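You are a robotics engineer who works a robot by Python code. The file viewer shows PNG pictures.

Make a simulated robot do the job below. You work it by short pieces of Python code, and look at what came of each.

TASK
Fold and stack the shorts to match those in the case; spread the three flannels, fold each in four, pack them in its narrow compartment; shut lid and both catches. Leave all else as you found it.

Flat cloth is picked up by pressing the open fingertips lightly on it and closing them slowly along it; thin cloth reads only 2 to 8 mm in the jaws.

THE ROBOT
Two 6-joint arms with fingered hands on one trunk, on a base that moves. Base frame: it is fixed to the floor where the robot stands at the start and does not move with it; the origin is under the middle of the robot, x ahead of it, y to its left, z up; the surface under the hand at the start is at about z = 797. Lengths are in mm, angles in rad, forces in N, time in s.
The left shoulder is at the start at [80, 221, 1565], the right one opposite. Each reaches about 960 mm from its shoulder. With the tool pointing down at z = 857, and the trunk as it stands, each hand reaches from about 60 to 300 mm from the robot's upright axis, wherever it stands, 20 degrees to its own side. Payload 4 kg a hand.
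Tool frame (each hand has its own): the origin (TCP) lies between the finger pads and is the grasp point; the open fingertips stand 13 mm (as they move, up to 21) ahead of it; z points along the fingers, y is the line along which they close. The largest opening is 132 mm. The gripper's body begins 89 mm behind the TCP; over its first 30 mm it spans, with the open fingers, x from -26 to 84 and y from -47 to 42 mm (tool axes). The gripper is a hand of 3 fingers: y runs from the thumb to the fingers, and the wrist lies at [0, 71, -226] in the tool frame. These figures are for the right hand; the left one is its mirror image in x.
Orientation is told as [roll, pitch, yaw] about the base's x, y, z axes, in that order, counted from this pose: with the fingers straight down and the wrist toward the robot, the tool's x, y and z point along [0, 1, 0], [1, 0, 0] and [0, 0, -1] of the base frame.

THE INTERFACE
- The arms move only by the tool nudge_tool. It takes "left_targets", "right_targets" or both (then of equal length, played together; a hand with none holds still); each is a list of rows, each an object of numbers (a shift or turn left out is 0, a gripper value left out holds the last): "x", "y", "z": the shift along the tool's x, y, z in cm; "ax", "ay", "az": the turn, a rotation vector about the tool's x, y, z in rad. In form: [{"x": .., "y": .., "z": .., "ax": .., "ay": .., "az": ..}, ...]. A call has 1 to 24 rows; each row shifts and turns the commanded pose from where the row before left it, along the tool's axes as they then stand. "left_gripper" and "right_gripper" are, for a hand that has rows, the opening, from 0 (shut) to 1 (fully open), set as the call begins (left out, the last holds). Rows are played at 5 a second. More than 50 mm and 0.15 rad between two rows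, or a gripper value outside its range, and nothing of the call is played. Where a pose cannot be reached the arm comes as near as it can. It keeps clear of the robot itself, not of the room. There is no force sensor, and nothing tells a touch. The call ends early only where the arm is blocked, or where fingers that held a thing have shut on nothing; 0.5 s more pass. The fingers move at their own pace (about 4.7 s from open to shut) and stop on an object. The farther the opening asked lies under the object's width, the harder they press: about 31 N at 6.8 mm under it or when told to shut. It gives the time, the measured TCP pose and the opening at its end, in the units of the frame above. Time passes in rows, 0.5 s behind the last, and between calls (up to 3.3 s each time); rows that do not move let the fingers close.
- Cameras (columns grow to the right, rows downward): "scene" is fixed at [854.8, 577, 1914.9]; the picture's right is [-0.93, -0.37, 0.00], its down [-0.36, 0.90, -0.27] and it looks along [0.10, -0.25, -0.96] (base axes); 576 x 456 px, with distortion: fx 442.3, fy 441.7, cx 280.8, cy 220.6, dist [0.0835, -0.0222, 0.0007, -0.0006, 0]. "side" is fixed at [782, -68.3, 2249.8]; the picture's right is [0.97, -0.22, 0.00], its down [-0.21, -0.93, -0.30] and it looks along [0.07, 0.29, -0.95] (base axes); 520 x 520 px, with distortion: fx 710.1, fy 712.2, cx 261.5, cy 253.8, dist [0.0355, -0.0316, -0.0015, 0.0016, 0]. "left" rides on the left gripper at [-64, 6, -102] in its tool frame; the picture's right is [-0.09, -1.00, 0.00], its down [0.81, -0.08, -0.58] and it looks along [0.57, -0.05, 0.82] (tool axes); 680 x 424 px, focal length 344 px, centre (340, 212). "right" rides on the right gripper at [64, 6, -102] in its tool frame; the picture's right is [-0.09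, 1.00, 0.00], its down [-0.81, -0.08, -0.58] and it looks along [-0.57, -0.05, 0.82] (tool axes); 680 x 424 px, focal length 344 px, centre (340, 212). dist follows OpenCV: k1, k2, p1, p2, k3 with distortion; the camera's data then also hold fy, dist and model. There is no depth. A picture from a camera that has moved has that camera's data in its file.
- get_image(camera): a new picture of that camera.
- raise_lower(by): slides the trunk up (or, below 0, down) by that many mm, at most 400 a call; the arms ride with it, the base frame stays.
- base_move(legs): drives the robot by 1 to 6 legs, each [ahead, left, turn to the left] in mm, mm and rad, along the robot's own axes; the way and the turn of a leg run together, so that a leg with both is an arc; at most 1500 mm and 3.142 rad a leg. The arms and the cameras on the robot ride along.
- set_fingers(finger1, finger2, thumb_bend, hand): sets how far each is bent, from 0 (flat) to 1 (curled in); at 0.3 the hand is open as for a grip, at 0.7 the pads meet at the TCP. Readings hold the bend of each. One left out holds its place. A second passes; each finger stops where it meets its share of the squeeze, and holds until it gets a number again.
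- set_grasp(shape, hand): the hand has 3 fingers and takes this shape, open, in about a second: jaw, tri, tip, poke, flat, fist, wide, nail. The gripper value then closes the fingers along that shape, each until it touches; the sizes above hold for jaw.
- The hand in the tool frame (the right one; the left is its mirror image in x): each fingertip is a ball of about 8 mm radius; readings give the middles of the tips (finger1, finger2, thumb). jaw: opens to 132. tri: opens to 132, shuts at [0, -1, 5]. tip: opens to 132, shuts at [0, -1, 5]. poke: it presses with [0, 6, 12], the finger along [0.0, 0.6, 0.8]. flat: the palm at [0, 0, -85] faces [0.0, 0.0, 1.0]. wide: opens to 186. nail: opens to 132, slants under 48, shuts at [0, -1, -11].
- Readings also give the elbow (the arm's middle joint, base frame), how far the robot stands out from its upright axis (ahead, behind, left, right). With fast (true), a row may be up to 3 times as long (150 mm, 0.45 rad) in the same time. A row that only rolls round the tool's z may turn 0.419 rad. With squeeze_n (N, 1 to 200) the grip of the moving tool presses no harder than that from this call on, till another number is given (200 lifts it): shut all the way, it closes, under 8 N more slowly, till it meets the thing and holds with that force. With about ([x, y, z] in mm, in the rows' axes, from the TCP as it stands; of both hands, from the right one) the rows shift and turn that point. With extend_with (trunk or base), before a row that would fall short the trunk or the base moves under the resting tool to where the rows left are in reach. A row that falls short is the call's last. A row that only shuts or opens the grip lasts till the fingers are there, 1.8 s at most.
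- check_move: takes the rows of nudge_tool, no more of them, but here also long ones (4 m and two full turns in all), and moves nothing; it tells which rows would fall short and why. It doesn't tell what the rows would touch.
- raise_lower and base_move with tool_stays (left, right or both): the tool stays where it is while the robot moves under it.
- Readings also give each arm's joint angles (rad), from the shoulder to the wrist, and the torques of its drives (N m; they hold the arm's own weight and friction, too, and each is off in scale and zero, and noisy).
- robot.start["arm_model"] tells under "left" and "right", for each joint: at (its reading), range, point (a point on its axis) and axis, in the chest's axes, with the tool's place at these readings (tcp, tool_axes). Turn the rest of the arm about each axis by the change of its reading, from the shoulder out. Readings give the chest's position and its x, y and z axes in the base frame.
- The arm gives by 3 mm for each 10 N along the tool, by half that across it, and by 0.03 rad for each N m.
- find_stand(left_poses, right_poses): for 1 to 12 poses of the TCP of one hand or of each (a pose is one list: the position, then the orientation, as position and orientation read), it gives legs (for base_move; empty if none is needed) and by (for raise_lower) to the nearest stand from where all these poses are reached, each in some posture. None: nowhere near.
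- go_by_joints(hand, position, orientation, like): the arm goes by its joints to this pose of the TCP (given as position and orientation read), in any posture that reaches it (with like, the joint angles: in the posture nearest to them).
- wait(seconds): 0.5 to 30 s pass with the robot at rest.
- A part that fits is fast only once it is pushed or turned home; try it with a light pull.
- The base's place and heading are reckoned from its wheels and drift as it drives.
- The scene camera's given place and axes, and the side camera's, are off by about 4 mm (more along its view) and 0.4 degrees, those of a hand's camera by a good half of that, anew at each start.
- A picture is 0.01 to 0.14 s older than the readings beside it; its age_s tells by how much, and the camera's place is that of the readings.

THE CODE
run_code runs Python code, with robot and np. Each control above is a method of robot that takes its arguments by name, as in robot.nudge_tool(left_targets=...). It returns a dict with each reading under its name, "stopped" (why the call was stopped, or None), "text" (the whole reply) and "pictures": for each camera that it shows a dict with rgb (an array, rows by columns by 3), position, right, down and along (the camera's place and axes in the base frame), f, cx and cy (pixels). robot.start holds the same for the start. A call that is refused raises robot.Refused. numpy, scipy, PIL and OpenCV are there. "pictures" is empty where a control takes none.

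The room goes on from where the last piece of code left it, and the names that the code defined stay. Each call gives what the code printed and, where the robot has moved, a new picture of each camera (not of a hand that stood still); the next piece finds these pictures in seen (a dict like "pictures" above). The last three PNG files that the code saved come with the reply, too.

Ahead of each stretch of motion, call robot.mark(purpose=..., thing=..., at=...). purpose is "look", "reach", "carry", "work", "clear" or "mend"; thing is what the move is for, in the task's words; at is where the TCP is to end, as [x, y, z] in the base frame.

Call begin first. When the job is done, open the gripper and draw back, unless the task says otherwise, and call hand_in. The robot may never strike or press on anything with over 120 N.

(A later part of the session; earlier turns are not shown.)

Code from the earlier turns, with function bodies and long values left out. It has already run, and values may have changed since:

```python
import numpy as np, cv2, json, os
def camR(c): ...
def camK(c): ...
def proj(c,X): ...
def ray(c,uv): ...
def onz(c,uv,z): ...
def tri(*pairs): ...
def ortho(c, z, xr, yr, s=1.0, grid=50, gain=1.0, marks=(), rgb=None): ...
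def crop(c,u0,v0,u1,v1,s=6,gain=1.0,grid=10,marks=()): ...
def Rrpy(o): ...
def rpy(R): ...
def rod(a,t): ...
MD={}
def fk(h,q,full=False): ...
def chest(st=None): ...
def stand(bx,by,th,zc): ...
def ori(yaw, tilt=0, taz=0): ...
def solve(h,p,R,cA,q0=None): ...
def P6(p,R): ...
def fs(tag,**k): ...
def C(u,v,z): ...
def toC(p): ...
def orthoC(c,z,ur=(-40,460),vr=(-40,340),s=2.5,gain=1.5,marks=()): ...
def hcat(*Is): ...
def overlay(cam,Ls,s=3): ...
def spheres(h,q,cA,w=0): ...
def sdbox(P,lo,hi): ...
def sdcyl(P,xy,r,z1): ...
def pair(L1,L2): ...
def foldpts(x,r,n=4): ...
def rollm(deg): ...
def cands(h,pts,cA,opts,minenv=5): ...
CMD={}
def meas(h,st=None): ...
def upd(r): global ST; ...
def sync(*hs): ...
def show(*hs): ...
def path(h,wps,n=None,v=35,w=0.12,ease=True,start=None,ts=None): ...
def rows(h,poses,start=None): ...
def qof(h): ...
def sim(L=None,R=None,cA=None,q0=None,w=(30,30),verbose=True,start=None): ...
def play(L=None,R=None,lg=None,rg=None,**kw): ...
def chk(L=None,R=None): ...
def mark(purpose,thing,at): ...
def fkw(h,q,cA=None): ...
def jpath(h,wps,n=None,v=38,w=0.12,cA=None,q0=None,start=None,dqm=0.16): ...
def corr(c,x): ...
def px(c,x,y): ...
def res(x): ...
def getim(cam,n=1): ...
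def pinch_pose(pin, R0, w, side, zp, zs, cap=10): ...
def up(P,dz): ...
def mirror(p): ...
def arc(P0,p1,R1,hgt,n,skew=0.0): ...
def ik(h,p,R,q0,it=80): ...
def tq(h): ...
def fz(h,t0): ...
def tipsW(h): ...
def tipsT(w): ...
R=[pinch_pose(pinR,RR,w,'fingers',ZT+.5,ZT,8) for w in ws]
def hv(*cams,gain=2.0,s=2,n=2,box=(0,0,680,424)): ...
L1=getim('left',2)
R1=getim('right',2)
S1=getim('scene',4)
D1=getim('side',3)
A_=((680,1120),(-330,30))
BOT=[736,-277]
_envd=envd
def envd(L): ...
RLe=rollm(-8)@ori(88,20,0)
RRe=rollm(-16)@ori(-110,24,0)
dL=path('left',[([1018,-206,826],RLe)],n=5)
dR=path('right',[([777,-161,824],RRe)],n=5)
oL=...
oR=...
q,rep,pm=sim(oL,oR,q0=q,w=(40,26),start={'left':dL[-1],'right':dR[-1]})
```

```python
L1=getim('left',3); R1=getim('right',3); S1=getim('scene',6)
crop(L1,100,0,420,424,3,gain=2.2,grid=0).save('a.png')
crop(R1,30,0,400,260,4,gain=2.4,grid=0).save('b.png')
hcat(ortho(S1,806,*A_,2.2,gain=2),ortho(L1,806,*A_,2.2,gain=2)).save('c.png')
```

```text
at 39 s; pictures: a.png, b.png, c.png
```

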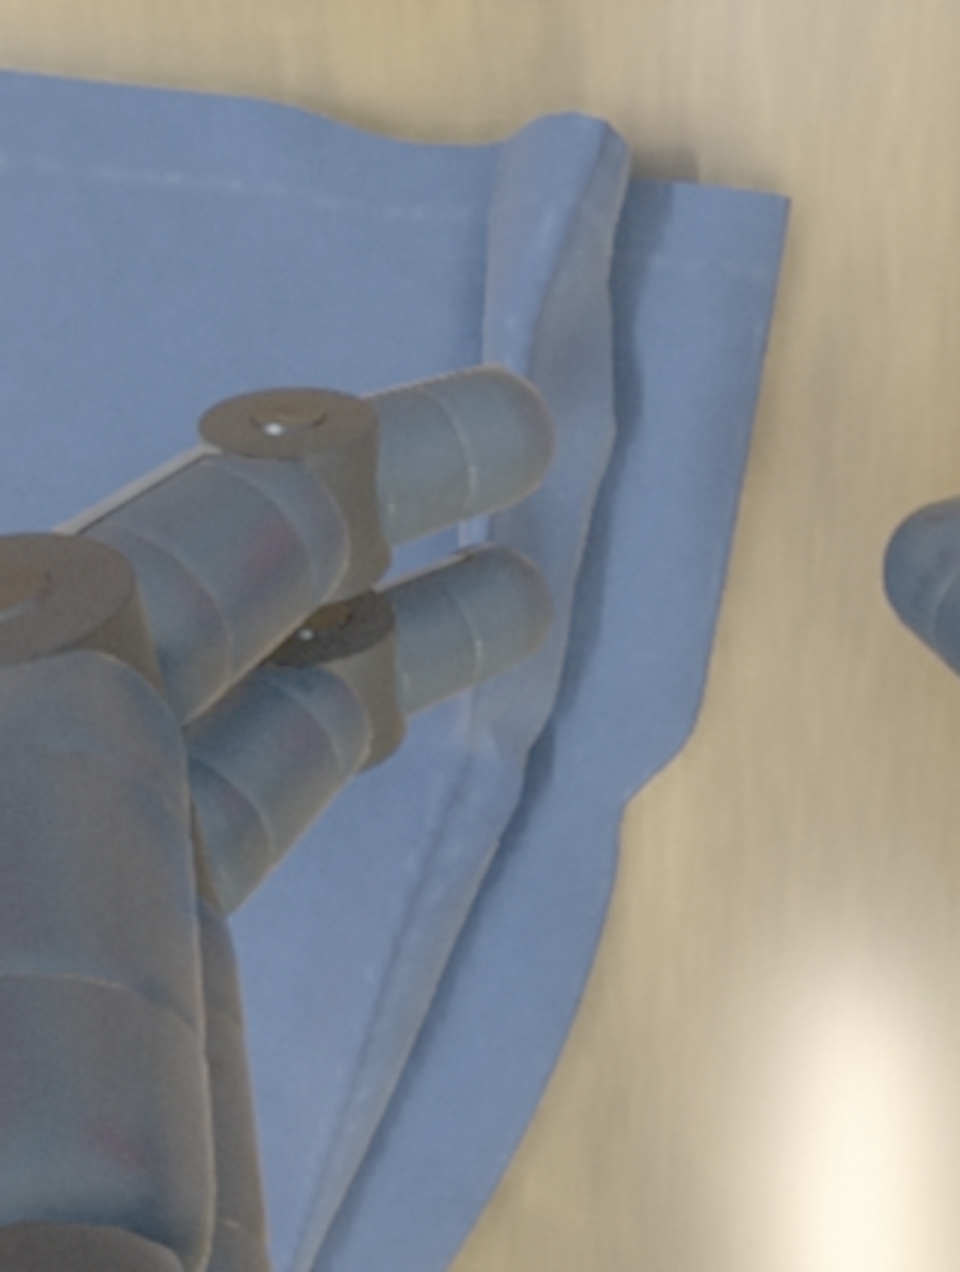

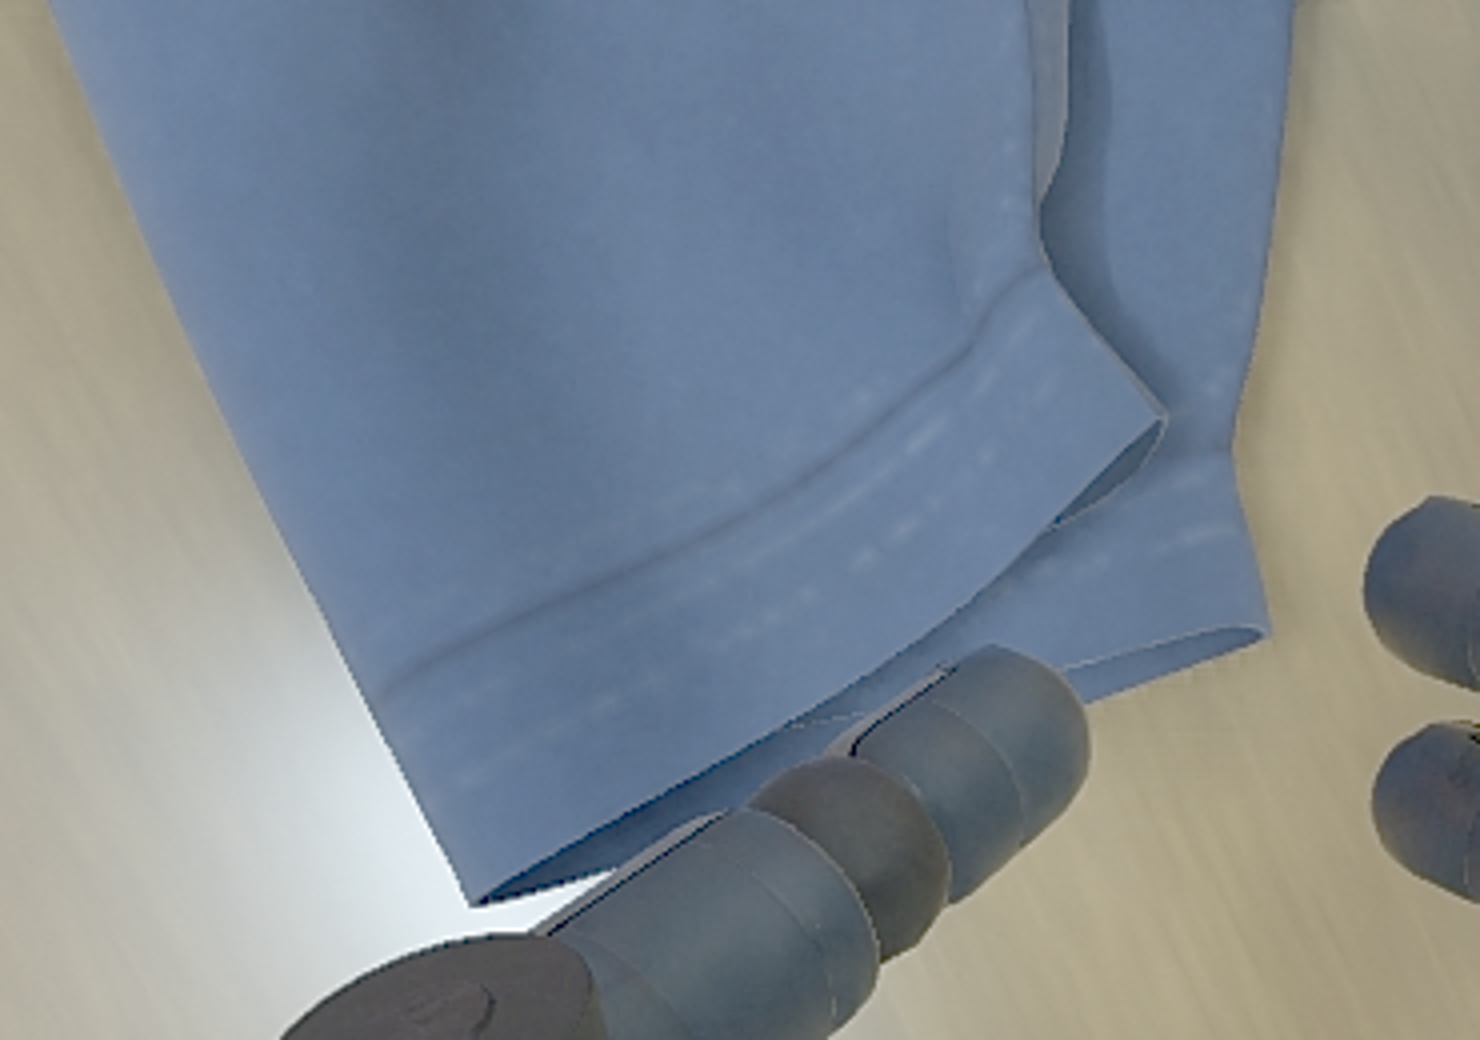

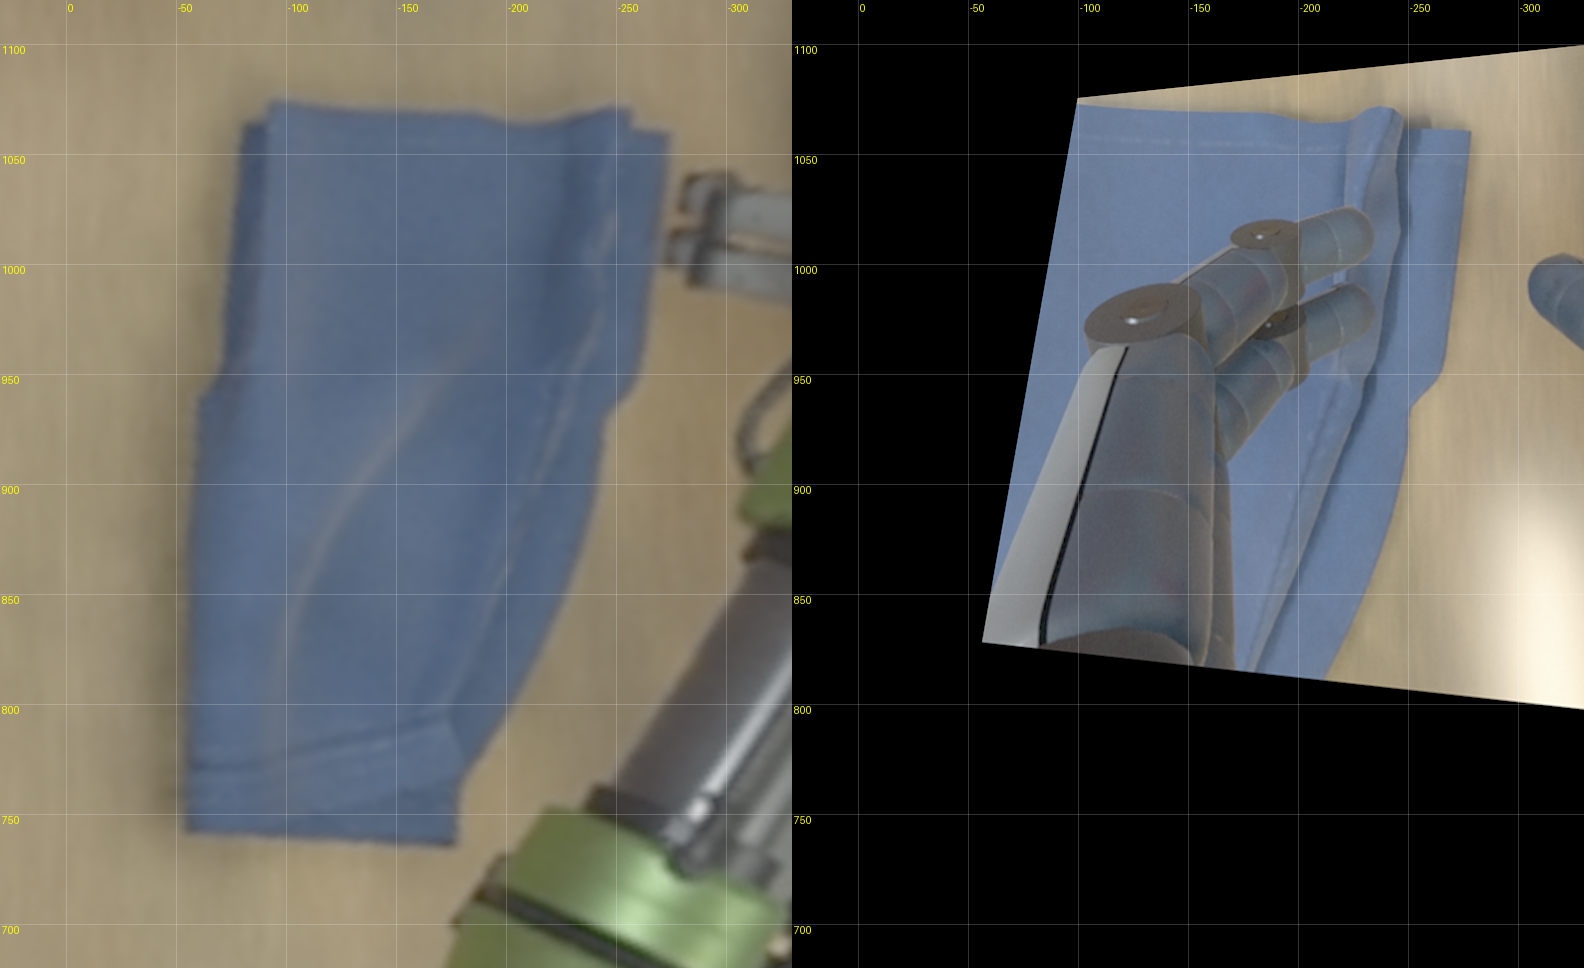

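```python
sync()
Rm=rollm(-6)@ori(88,18,0)
L=path('left',[([995,-205,862],Rm),([990,-203,830],Rm),([988,-238,827],Rm),([987,-258,822],Rm),([985,-262,845],Rm),([965,-235,900],Rm)],n=22,ts=[4,7,12,15,18,22],ease=False)
q,rep,pm=sim(L,None,w=(20,26))
if pm[0]>10:
    mark('mend','shorts',[987,-258,822]); play(L,None,lg=14); show('left')
```

```text
left n 22 {'err': 0.0, 'marg': 0.615, 'env': (43, 'bag', 17), 'dq': 0.104, 'step': 20.84, 'rot': 0.011, 'sing': 0.998} q [ 0.03  0.76  1.11  0.61 -1.28  1.89]
arm gap (16, 15)
left [ 964.7 -234.7  899.6] err [-0.3  0.3 -0.4] [-0.002 -0.007 -0.001] w 13.7 tips [[-11.9, 14.9, 4.4], [12.4, 14.5, 5.2], [-0.6, -15.6, 4.0]] q [0.031, 0.75, 0.0, 1.124, 0.611, -1.272, 1.887] tq [-0.33, 22.49, -0.84, 8.75, 0.7, 0.63, -0.08]
t 44.4 stopped None chest [165.1, -25.7, 1290.6] base [159.4, -23.3, -0.486]
at 44 s; pictures: scene, left, side
```

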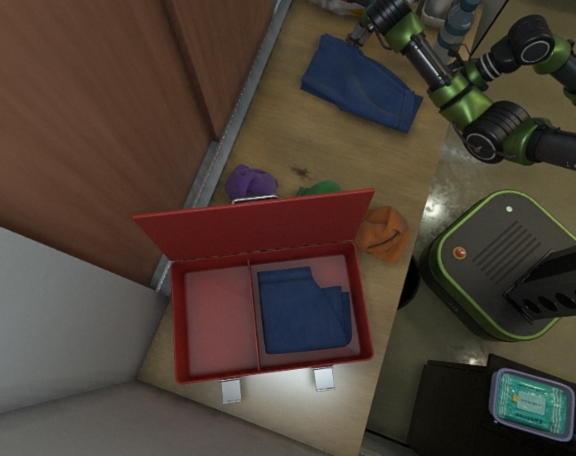

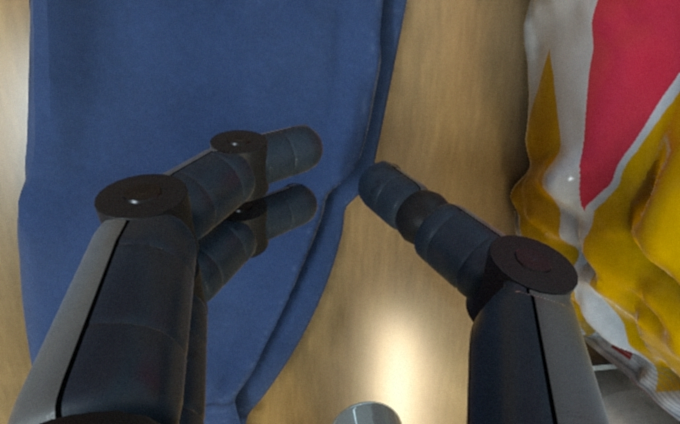

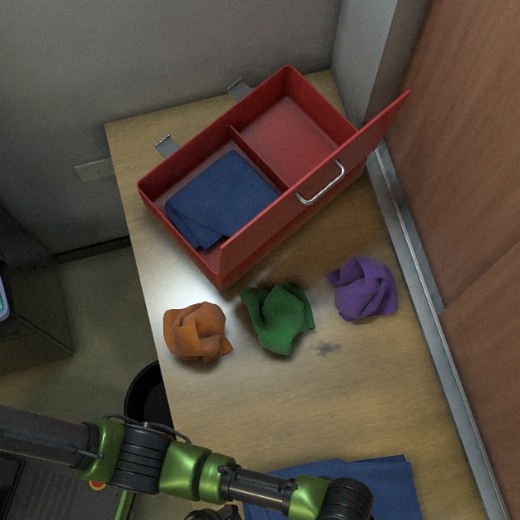

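```python
L1=getim('left',3); R1=getim('right',3); S1=getim('scene',6)
hcat(ortho(S1,806,*A_,2.2,gain=2),ortho(L1,806,*A_,2.2,gain=2)).save('a.png')
hcat(ortho(R1,802,(680,900),(-300,0),3,gain=2.3),crop(R1,30,0,400,260,3,gain=2.4,grid=0)).save('b.png')
```

```text
at 44 s; pictures: a.png
```

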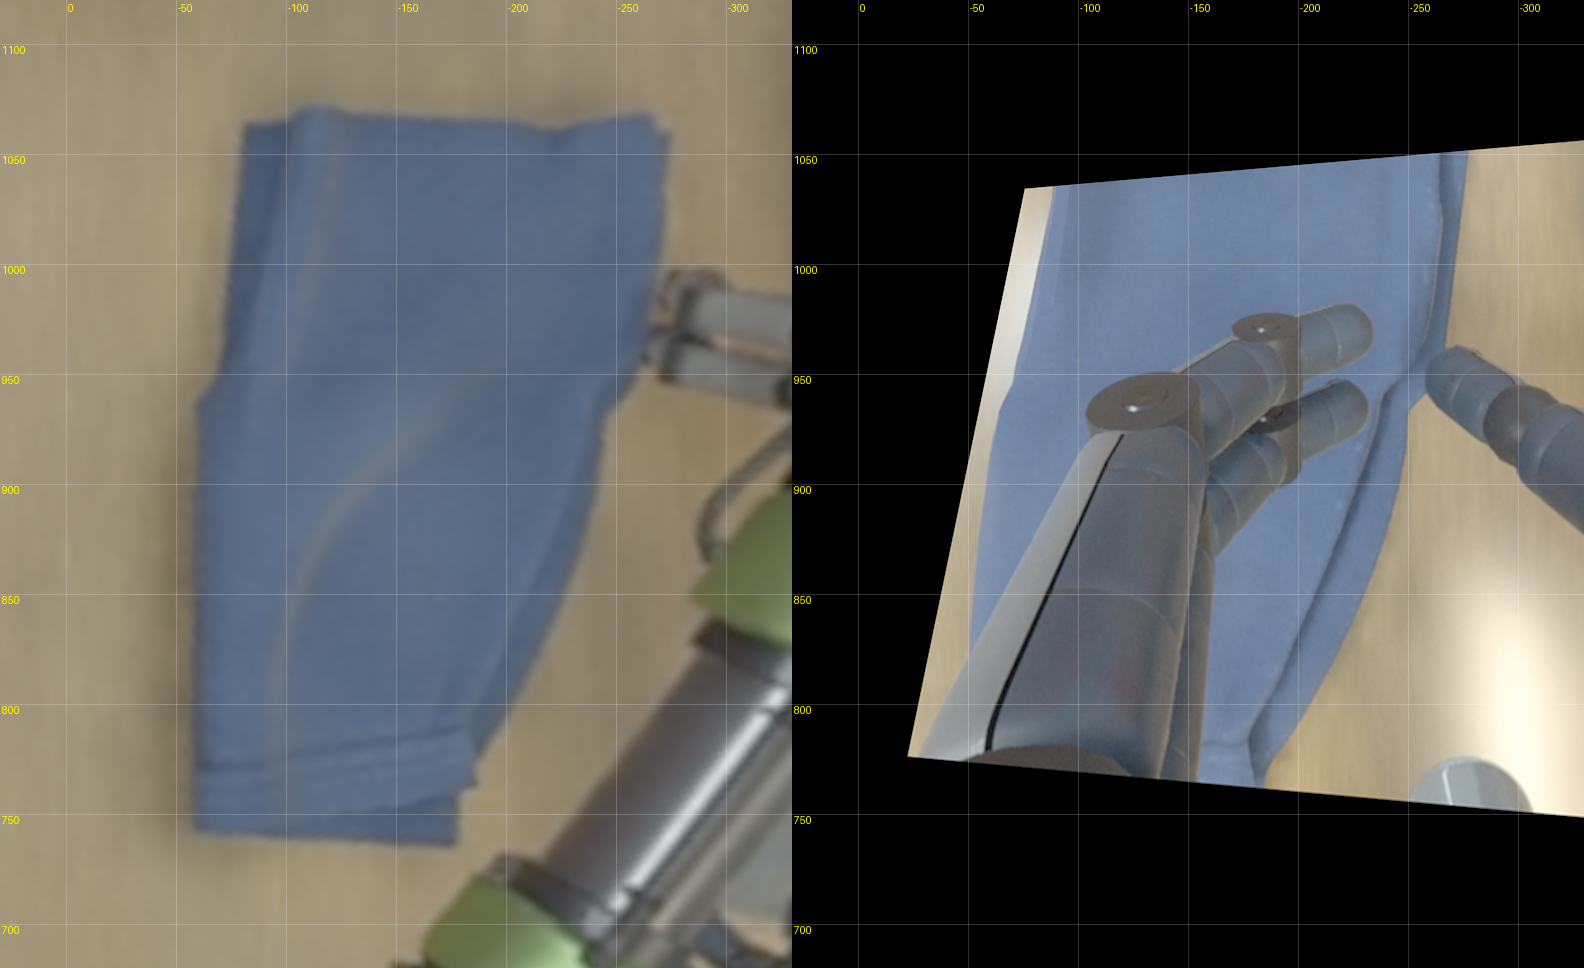

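```python
def cAz(z): c,A=chest(); return (np.array([c[0],c[1],z]),A)
def az_of(h,p):
    c,A=chest(); s=A@np.array([78,221 if h=='left' else -221,0])+c; d=np.array(p)-s; return np.degrees(np.arctan2(d[1],d[0])),np.hypot(d[0],d[1])
def mintilt(h,p,yaw,zc,marg=0.1,taz=None):
    a=az_of(h,p)[0] if taz is None else taz
    for t in range(0,75,5):
        q,e,m=solve(h,p,ori(yaw,t,a),cAz(zc))
        if e<1e-3 and m>marg and q[2]>0.35 and q[4]<0: return t
    return None
Z=(1250,1320,1400,1480,1530,1585)
print(Z)
for name,p,yaws in (('pick',[765,-120,811],(0,180)),('lift1',[850,-130,1000],(0,-30)),('lift2',[860,-100,1170],(0,-30,-61)),('mid',[760,100,1260],(-61,-100,118)),('pass',C(-110,30,1280),(-61,-100,-130,118,150)),('in',C(0,130,1280),(-61,-90,118)),('over',C(150,90,1270),(-61,118)),('touch',C(150,85,1130),(-61,118)),('rev',C(155,235,990),(-61,118)),('end',C(160,80,860),(-61,118))):
    for y in yaws: print(name,np.round(p),np.round(az_of('left',p)),y,[mintilt('left',p,y,z) for z in Z])
```

```text
(1250, 1320, 1400, 1480, 1530, 1585)
pick [ 765 -120  811] [-31. 497.] 0 [50, 40, 25, 0, 10, 25]
pick [ 765 -120  811] [-31. 497.] 180 [0, 0, 0, 0, 0, 0]
lift1 [ 850 -130 1000] [-27. 576.] 0 [70, 60, 50, 40, 30, 5]
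lift1 [ 850 -130 1000] [-27. 576.] -30 [None, 65, 55, 45, 35, 5]
lift2 [ 860 -100 1170] [-24. 572.] 0 [None, None, None, 65, 60, 50]
lift2 [ 860 -100 1170] [-24. 572.] -30 [None, None, None, 65, 60, 55]
lift2 [ 860 -100 1170] [-24. 572.] -61 [None, None, 70, 60, 55, 45]
mid [ 760  100 1260] [ -4. 424.] -61 [None, None, None, None, None, 55]
mid [ 760  100 1260] [ -4. 424.] -100 [None, None, None, None, None, 30]
mid [ 760  100 1260] [ -4. 424.] 118 [None, None, None, None, 20, 15]
pass [ 674.  287. 1280.] [ 25. 370.] -61 [None, None, None, None, None, None]
pass [ 674.  287. 1280.] [ 25. 370.] -100 [None, None, None, None, None, None]
pass [ 674.  287. 1280.] [ 25. 370.] -130 [None, None, None, None, None, 70]
pass [ 674.  287. 1280.] [ 25. 370.] 118 [None, None, None, None, None, None]
pass [ 674.  287. 1280.] [ 25. 370.] 150 [None, None, None, None, None, None]
in [ 723.  427. 1280.] [ 37. 485.] -61 [None, None, 50, 40, 35, 30]
in [ 723.  427. 1280.] [ 37. 485.] -90 [None, 45, 35, 25, 15, 10]
in [ 723.  427. 1280.] [ 37. 485.] 118 [None, None, None, 55, 50, 40]
over [ 874.  463. 1270.] [ 32. 630.] -61 [55, 45, 40, 30, 25, 15]
over [ 874.  463. 1270.] [ 32. 630.] 118 [60, 55, 45, 35, 30, 20]
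touch [ 876.  459. 1130.] [ 31. 629.] -61 [40, 35, 20, 5, 0, 0]
touch [ 876.  459. 1130.] [ 31. 629.] 118 [45, 40, 30, 15, 0, 0]
rev [809. 593. 990.] [ 44. 659.] -61 [0, 0, 0, 0, 0, 10]
rev [809. 593. 990.] [ 44. 659.] 118 [35, 25, 0, 5, 10, 20]
end [887. 459. 860.] [ 31. 639.] -61 [0, 0, 0, 15, 25, None]
end [887. 459. 860.] [ 31. 639.] 118 [0, 0, 0, 15, 30, None]
at 44 s; pictures: none, as the robot has not moved
```

```python
sync()
def flat_pose(xy,yaw,w,z,tilt=0,taz=0):
    # all tips level, their undersides at z, the middle between the tips over xy
    R0=ori(yaw,tilt,taz); y=R0[:,1].copy(); y[2]=0; y/=np.linalg.norm(y)
    return pinch_pose(np.array(xy)-y*(w/2+8.6),R0,w,'thumb',z,z,4)
c0=np.array([912,-150.]); c1=np.array([822,-70.])
g0=flat_pose(c0,135,105,798.5)
L=path('left',[up(g0,50),g0],n=18,ts=[12,18])
R=jpath('right',[([560,-245,935],ori(-125,15,0))],n=12)
q,rep,pm=sim(L,R,w=(105,26))
if pm[0]>10 and all(r['err']<1e-3 for r in rep.values()):
    mark('reach','shorts',g0[0]); T0={h:tq(h) for h in MD}
    play(L,R,lg=105,rg=40); show(); print((tipsW('left')-[0,0,8]).round(1).tolist())
```

```text
Traceback (most recent call last):
  File "code38", line 8, in <module>
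    g0=flat_pose(c0,135,105,798.5)
  File "code38", line 6, in flat_pose
    return pinch_pose(np.array(xy)-y*(w/2+8.6),R0,w,'thumb',z,z,4)
                      ~~~~~~~~~~~~^~~~~~~~~~~~
ValueError: operands could not be broadcast together with shapes (2,) (3,)
at 44 s; pictures: none, as the robot has not moved
```

```python
def flat_pose(xy,yaw,w,z,tilt=0,taz=0):
    R0=ori(yaw,tilt,taz); y=R0[:2,1].copy(); y/=np.linalg.norm(y)
    return pinch_pose(np.array(xy)-y*(w/2+8.6),R0,w,'thumb',z,z,4)
g0=flat_pose(c0,135,105,798.5)
L=path('left',[up(g0,50),g0],n=18,ts=[12,18])
R=jpath('right',[([560,-245,935],ori(-125,15,0))],n=12)
q,rep,pm=sim(L,R,w=(105,26))
if pm[0]>10 and all(r['err']<1e-3 for r in rep.values()):
    mark('reach','shorts',g0[0]); T0={h:tq(h) for h in MD}
    play(L,R,lg=105,rg=40); show(); print((tipsW('left')-[0,0,8]).round(1).tolist())
```

```text
left n 18 {'err': 0.0, 'marg': 0.218, 'env': (55, 'bag', 0), 'dq': 0.09, 'step': 14.279, 'rot': 0.081, 'sing': 1.168} q [ 0.07  0.57  1.23  0.25 -1.17  2.75]
right n 12 {'err': 0.0, 'marg': 0.273, 'env': (29, 'bottle', 4), 'dq': 0.052, 'step': 18.308, 'rot': 0.052, 'sing': 1.465} q [-0.35  0.09  2.29  0.65 -1.71  2.29]
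arm gap (30, 0)
left [ 911.7 -150.4  813.2] err [-0.1 -0.6  2. ] [ 0.003  0.001 -0.002] w 101.9 tips [[-12.0, 60.8, 5.0], [11.6, 60.9, 4.5], [0.2, -61.4, 4.5]] q [0.066, 0.576, 0.0, 1.237, 0.248, -1.171, 2.752] tq [0.01, 17.1, -0.65, 7.99, 0.55, 0.53, -0.07]
right [ 560.2 -245.5  933.9] err [ 0.2 -0.5 -1.1] [ 0.001  0.    -0.002] w 39.2 tips [[12.9, 27.8, 4.9], [-12.4, 27.8, 5.9], [-0.3, -29.5, 3.8]] q [-0.351, 0.091, 0.0, 2.29, 0.646, -1.705, 2.286] tq [-0.77, 10.31, 0.62, 2.65, 0.06, 0.76, 0.04]
t 49.0 stopped None chest [163.7, -25.6, 1290.6] base [159.3, -23.3, -0.486]
[[877.3, -98.8, 801.2], [860.5, -115.4, 801.7], [954.8, -194.0, 799.7]]
at 49 s; pictures: scene, right, left, side
```

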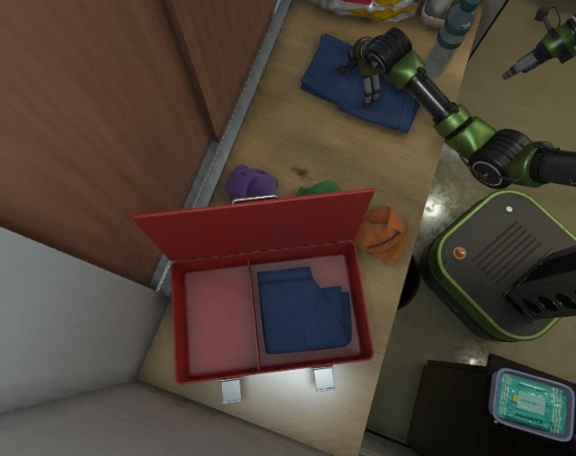

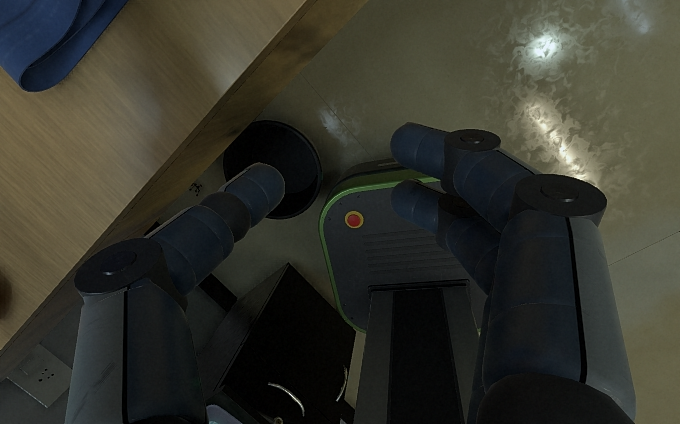

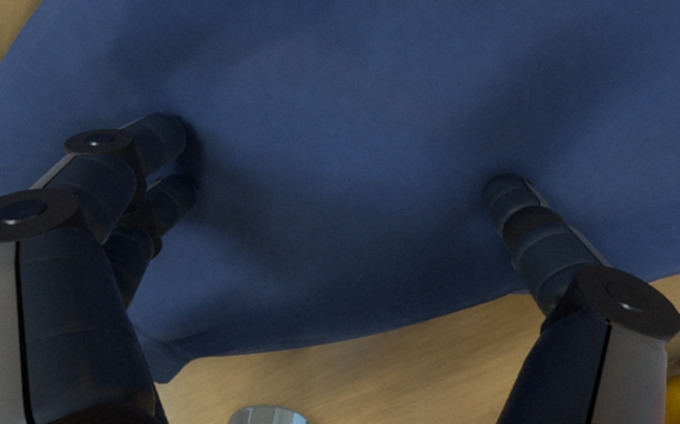

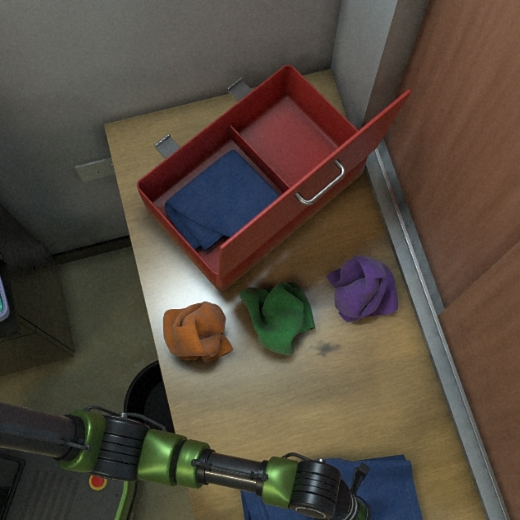

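```python
g1=flat_pose(c1,85,105,798.5)
DL=path('left',[g1],n=20)
q,rep,pm=sim(DL,None,w=(105,40))
mark('work','shorts',g1[0])
if rep['left']['err']<1e-3: play(DL[:6]); show('left')
S1=getim('scene',4); D1=getim('side',3); A2=((620,1120),(-330,200))
hcat(ortho(S1,806,*A2,1.6,gain=2),ortho(D1,806,*A2,1.6,gain=1.6)).save('a.png')
```

```text
left n 20 {'err': 0.0, 'marg': 0.273, 'env': (92, 'table', 0), 'dq': 0.053, 'step': 6.591, 'rot': 0.048, 'sing': 1.175} q [ 0.22  0.38  1.54  0.68 -1.73  1.93]
arm gap (167, 0)
left [ 886.6 -127.8  814.4] err [ 0.4 -0.9  3.2] [-0.005 -0.    -0.003] w 96.8 tips [[-11.7, 54.1, 6.1], [12.0, 53.6, 5.9], [0.5, -53.1, 5.3]] q [0.115, 0.504, 0.0, 1.356, 0.419, -1.307, 2.482] tq [0.2, 15.3, -0.85, 6.04, 0.43, 0.18, -0.13]
t 50.8 stopped None chest [163.0, -25.5, 1290.7] base [159.3, -23.3, -0.486]
at 51 s; pictures: scene, left, side, a.png
```

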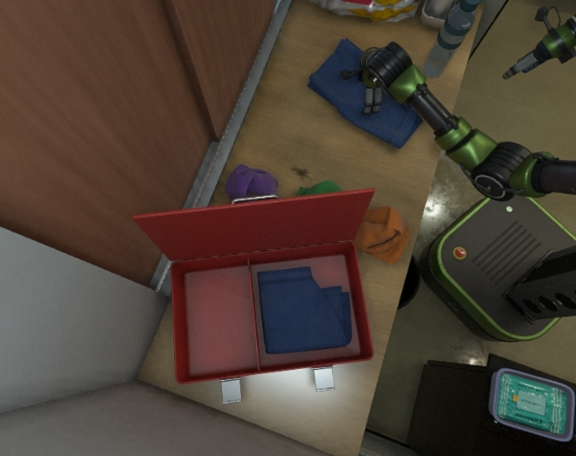

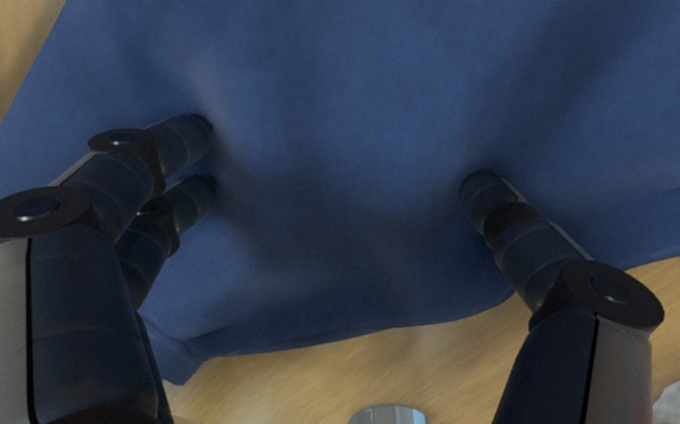

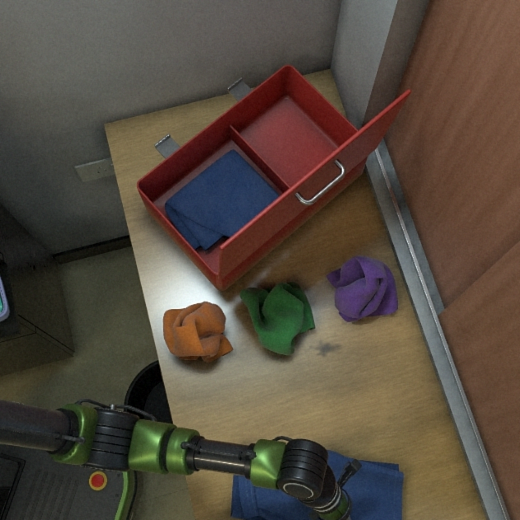

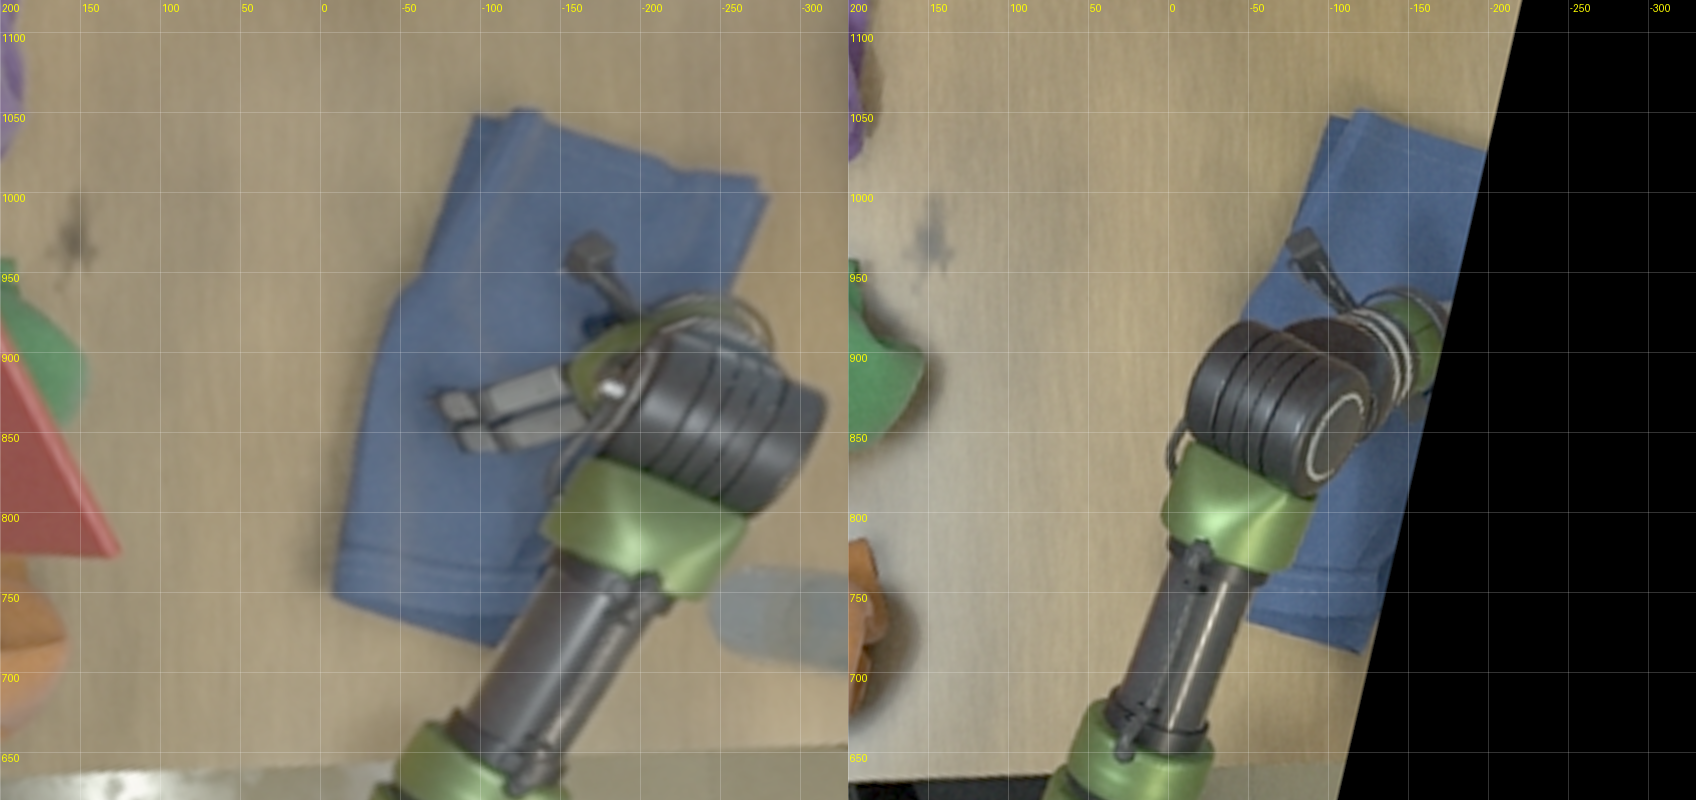

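View /workdir/runs/start0/a.png

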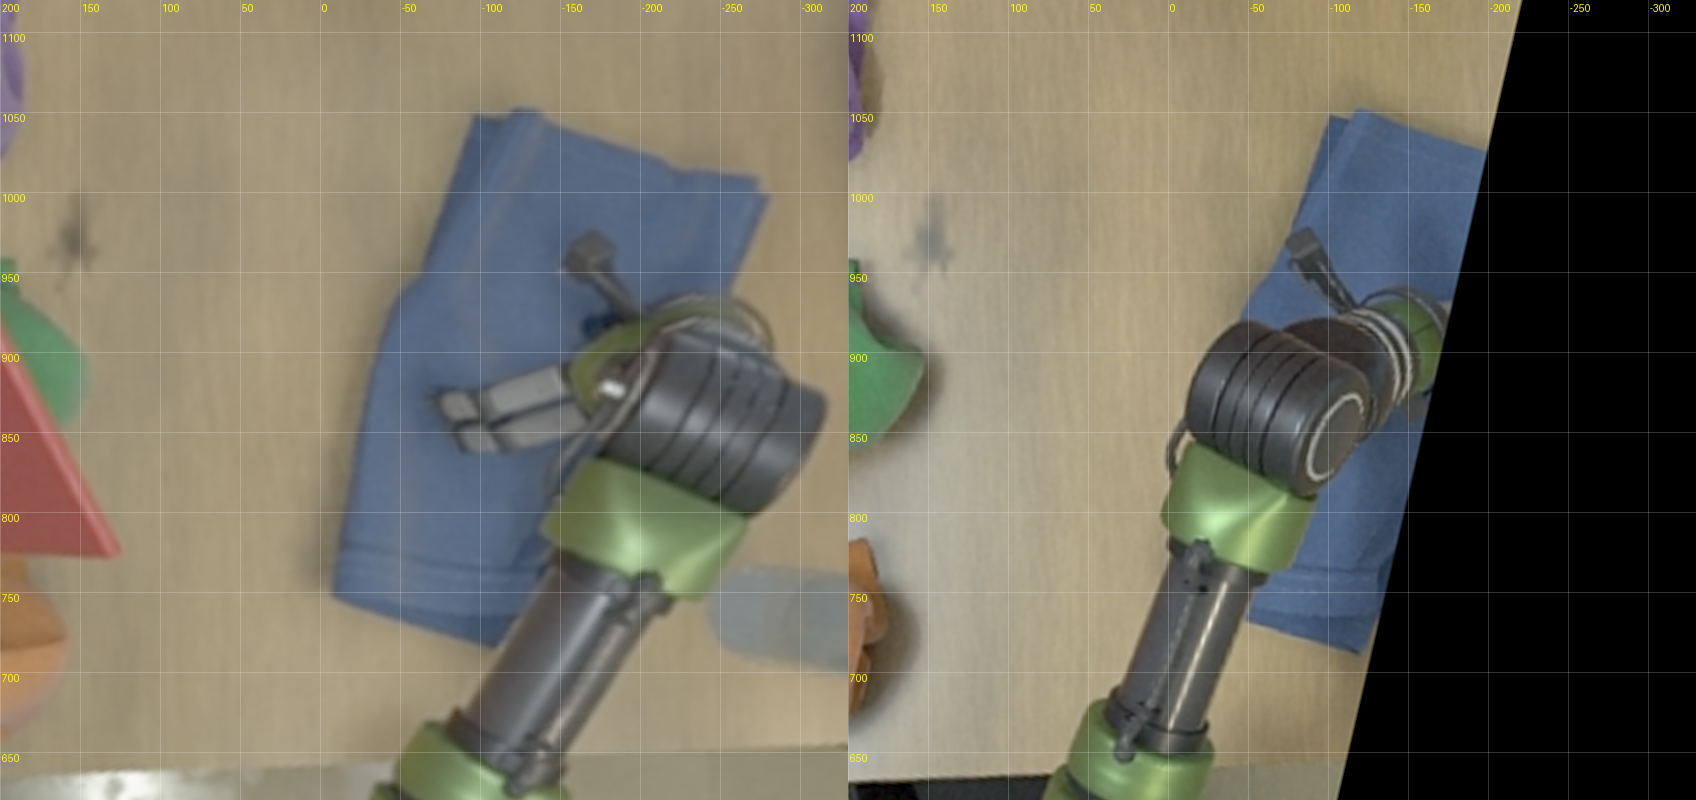

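```python
rest=[up(p,1.2) for p in DL[6:]]
play(rest); show('left'); print((tipsW('left')-[0,0,8]).round(1).tolist())
mark('reach','shorts waistband',[745,65,812])
L=path('left',[up(CMD['left'],30),([775,20,885],ori(115,0,0))],n=9,ts=[2.5,9]); sim(L,None,w=(105,40))
play(L[:3]); play(L[3:],lg=50); show('left')
S1=getim('scene',4); D1=getim('side',3); L1=getim('left',2)
hcat(ortho(S1,806,*A2,1.5,gain=2),ortho(D1,806,*A2,1.5,gain=1.6)).save('a.png')
```

```text
left [822.3 -70.8 814.1] err [ 0.3 -1.1  1.7] [-0.001 -0.003  0.   ] w 89.6 tips [[-12.0, 51.3, 5.1], [12.2, 51.5, 4.9], [0.2, -56.2, 4.0]] q [0.218, 0.382, 0.0, 1.548, 0.684, -1.733, 1.934] tq [0.59, 13.66, -0.89, 7.09, 0.4, -0.22, 0.02]
t 54.2 stopped None chest [163.5, -25.6, 1290.6] base [159.4, -23.3, -0.486]
[[838.7, -20.7, 801.7], [814.6, -18.4, 801.8], [817.2, -126.7, 801.4]]
left n 9 {'err': 0.0, 'marg': 0.218, 'env': (88, 'heapo', 8), 'dq': 0.094, 'step': 27.599, 'rot': 0.1, 'sing': 1.748} q [ 0.37  0.22  2.01  0.59 -1.77  2.38]
arm gap (217, 0)
left [775.5  19.6 885.2] err [ 0.5 -0.4  0.2] [-0.003 -0.001 -0.003] w 49.3 tips [[-11.6, 32.9, 4.8], [12.1, 33.2, 4.8], [0.1, -34.7, 3.6]] q [0.37, 0.216, 0.0, 2.012, 0.597, -1.772, 2.382] tq [-0.47, 13.07, -0.7, 8.24, 0.5, 0.47, -0.04]
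t 57.0 stopped None chest [163.6, -25.2, 1290.6] base [159.4, -23.3, -0.486]
at 57 s; pictures: scene, left, side, a.png
```

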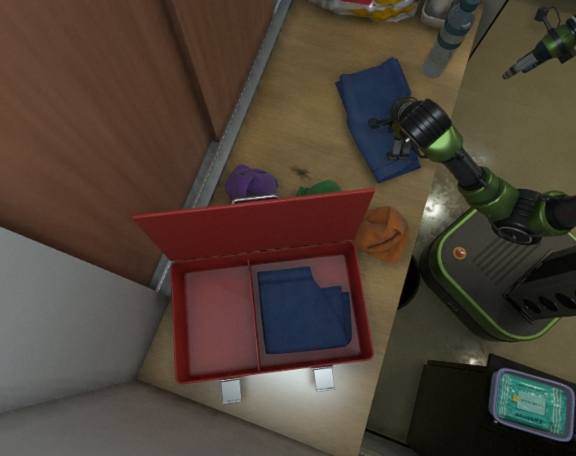

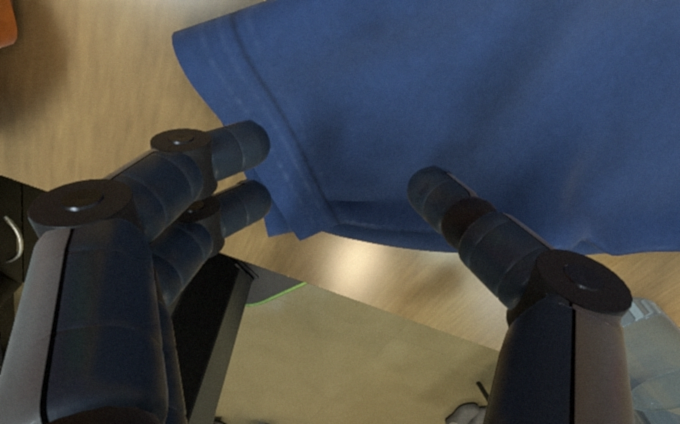

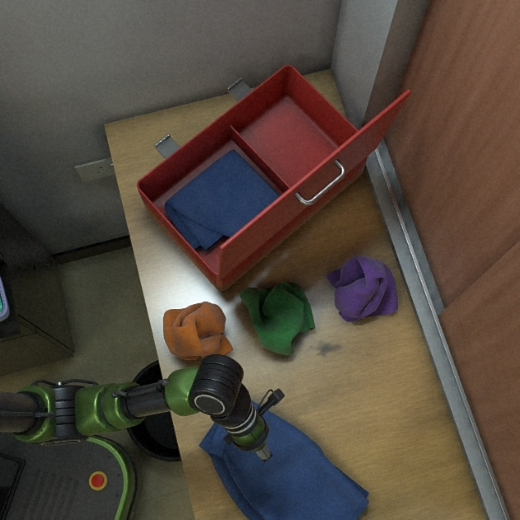

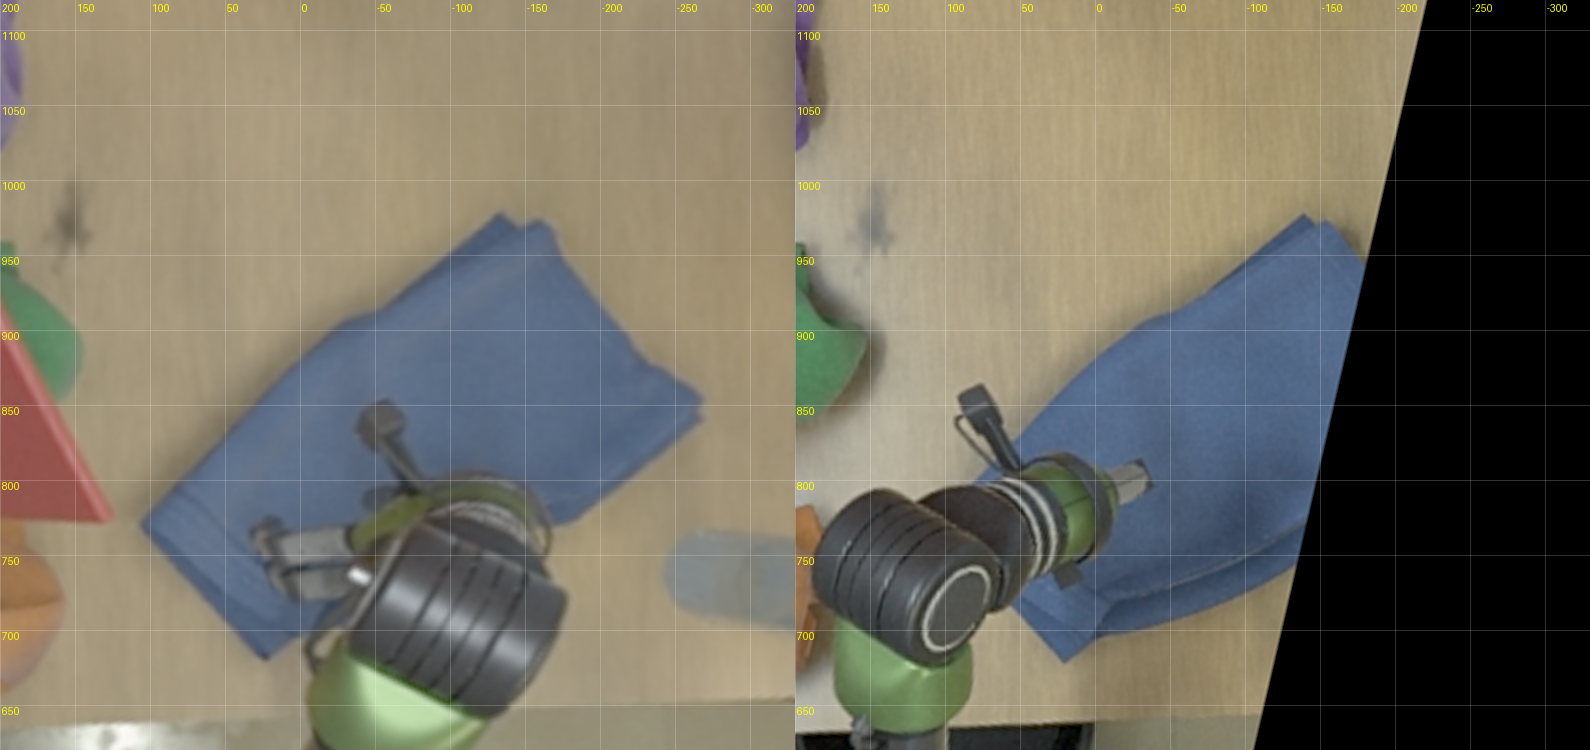

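```python
al=np.radians(-46); av=np.array([np.cos(al),np.sin(al)]); nv=np.array([-av[1],av[0]]); F0=np.array([771,107.])
def AN(a,n,z=None):
    p=F0+a*av+n*nv; return p if z is None else np.r_[p,z]
ortho(L1,806,(640,860),(-100,160),3.5,gain=2,marks=[AN(2,-56),AN(2,-80),AN(69,-68)]).save('a.png')
sync('left')
ZT=796.3; pinL=AN(69,-68); RL=ori(134,0,0)
gL=pinch_pose(pinL,RL,50,'thumb',ZT,ZT,4)
L=path('left',[up(gL,35),gL],n=9,ts=[4,9]); q,rep,pm=sim(L,None,w=(50,40))
mark('reach','shorts waistband',gL[0]); T0['left']=tq('left')
if rep['left']['err']<1e-3: play(L); show('left'); print(fz('left',T0['left']),(tipsW('left')-[0,0,8]).round(1).tolist())
```

```text
left n 9 {'err': 0.0, 'marg': 0.257, 'env': (80, 'heapo', 5), 'dq': 0.076, 'step': 16.857, 'rot': 0.104, 'sing': 1.489} q [ 0.35  0.02  2.02  0.39 -1.49  2.56]
arm gap (243, 2)
left [746.5  34.2 814.1] err [ 0.  -0.3  5.1] [-0.005 -0.005 -0.002] w 50.0 tips [[-11.6, 32.9, 4.8], [12.1, 33.2, 4.8], [0.1, -34.7, 3.6]] q [0.351, 0.024, 0.0, 2.026, 0.401, -1.492, 2.559] tq [0.35, 5.91, -0.76, 4.91, -0.07, -0.29, -0.13]
t 59.1 stopped None chest [162.0, -25.3, 1290.8] base [159.4, -23.3, -0.486]
(array([ 0.82, -7.16, -3.33, -0.57, -0.76, -0.09]), 13.4) [[732.0, 66.0, 801.9], [714.7, 49.8, 801.9], [770.4, 9.2, 801.8]]
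at 59 s; pictures: scene, left, side, a.png
```

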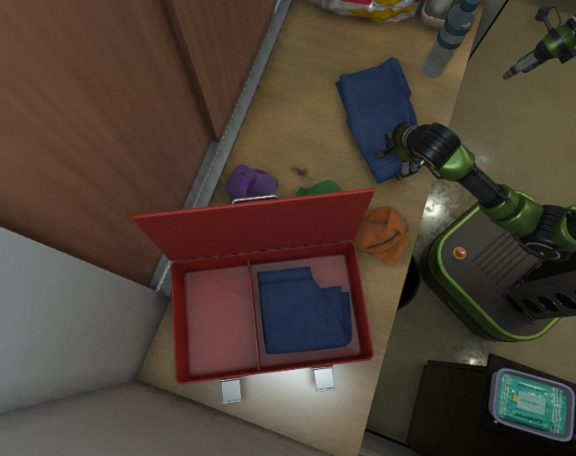

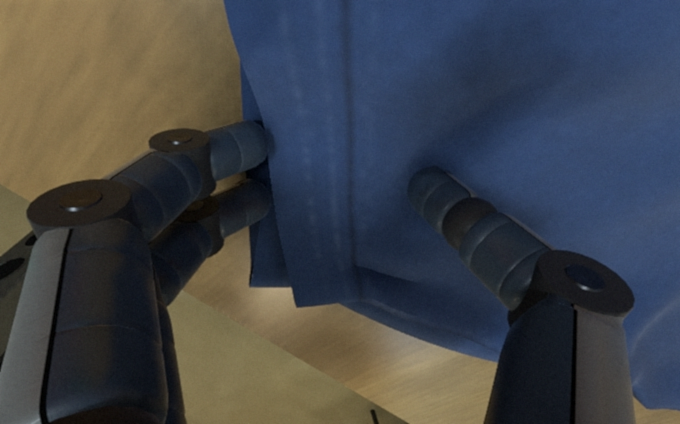

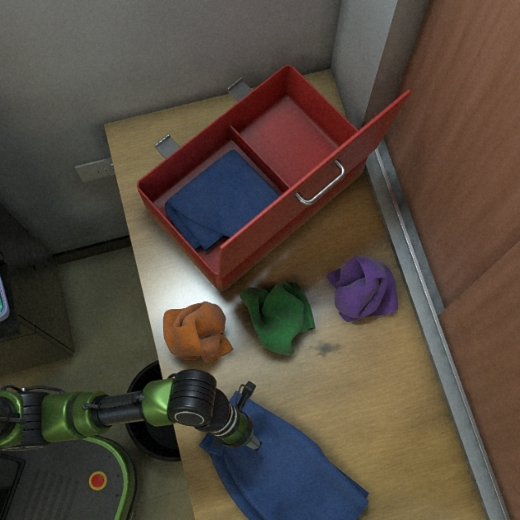

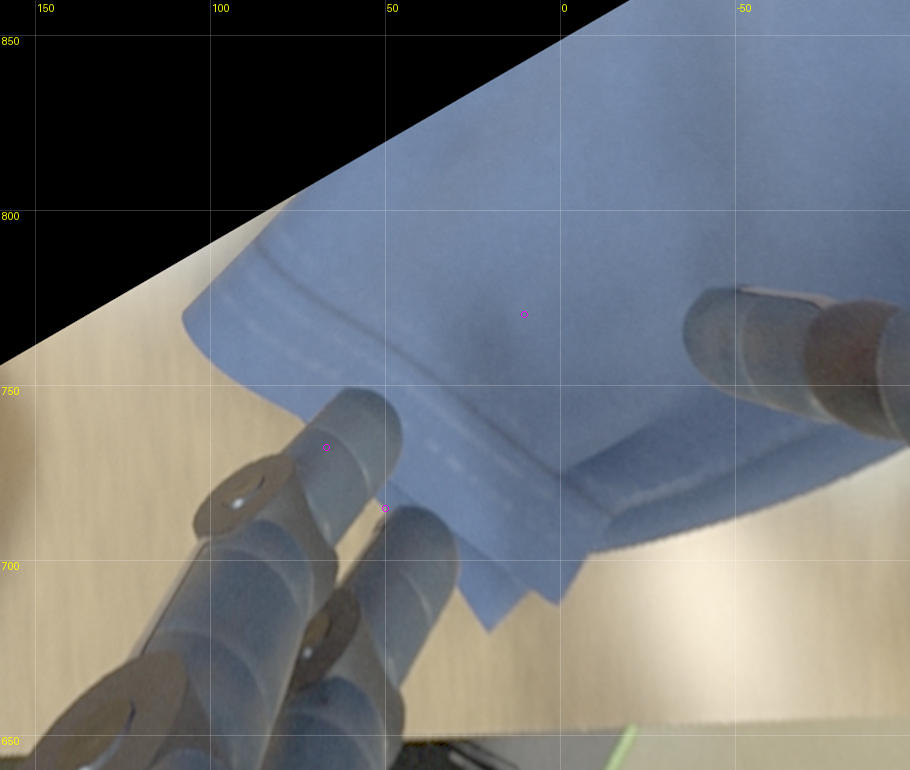

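```python
def close_rows(pin,R0,w0,side,z,wend=7,idle=3,cap=4):
    ws=list(np.arange(w0-3,wend,-5.))+[wend]*idle
    return [pinch_pose(pin,R0,w,side,z,z,cap) for w in ws]
L=close_rows(pinL,RL,50,'thumb',798.2,9)
mark('work','shorts waistband',L[-1][0])
play(L,None,lg=0); show('left'); print(fz('left',T0['left']),(tipsW('left')-[0,0,8]).round(1).tolist())
crop(getim('left',2),140,0,560,360,3,gain=2.2,grid=0).save('a.png')
```

```text
left [760.3  20.5 813.7] err [-0.5  0.9  2.8] [0. 0. 0.] w 5.4 tips [[-11.9, 3.2, 4.9], [13.2, 4.2, 5.0], [0.7, -12.7, 2.2]] q [0.3, 0.091, 0.0, 1.958, 0.347, -1.517, 2.601] tq [-0.88, 8.49, -0.79, 6.17, 0.46, 0.46, 0.0]
t 61.8 stopped None chest [162.6, -25.1, 1290.6] base [159.3, -23.3, -0.486]
(array([-0.41, -4.58, -2.07, -0.04, -0.01,  0.04]), 8.5) [[766.4, 31.3, 801.0], [747.7, 14.6, 801.0], [768.5, 11.0, 802.6]]
at 62 s; pictures: scene, left, side, a.png
```

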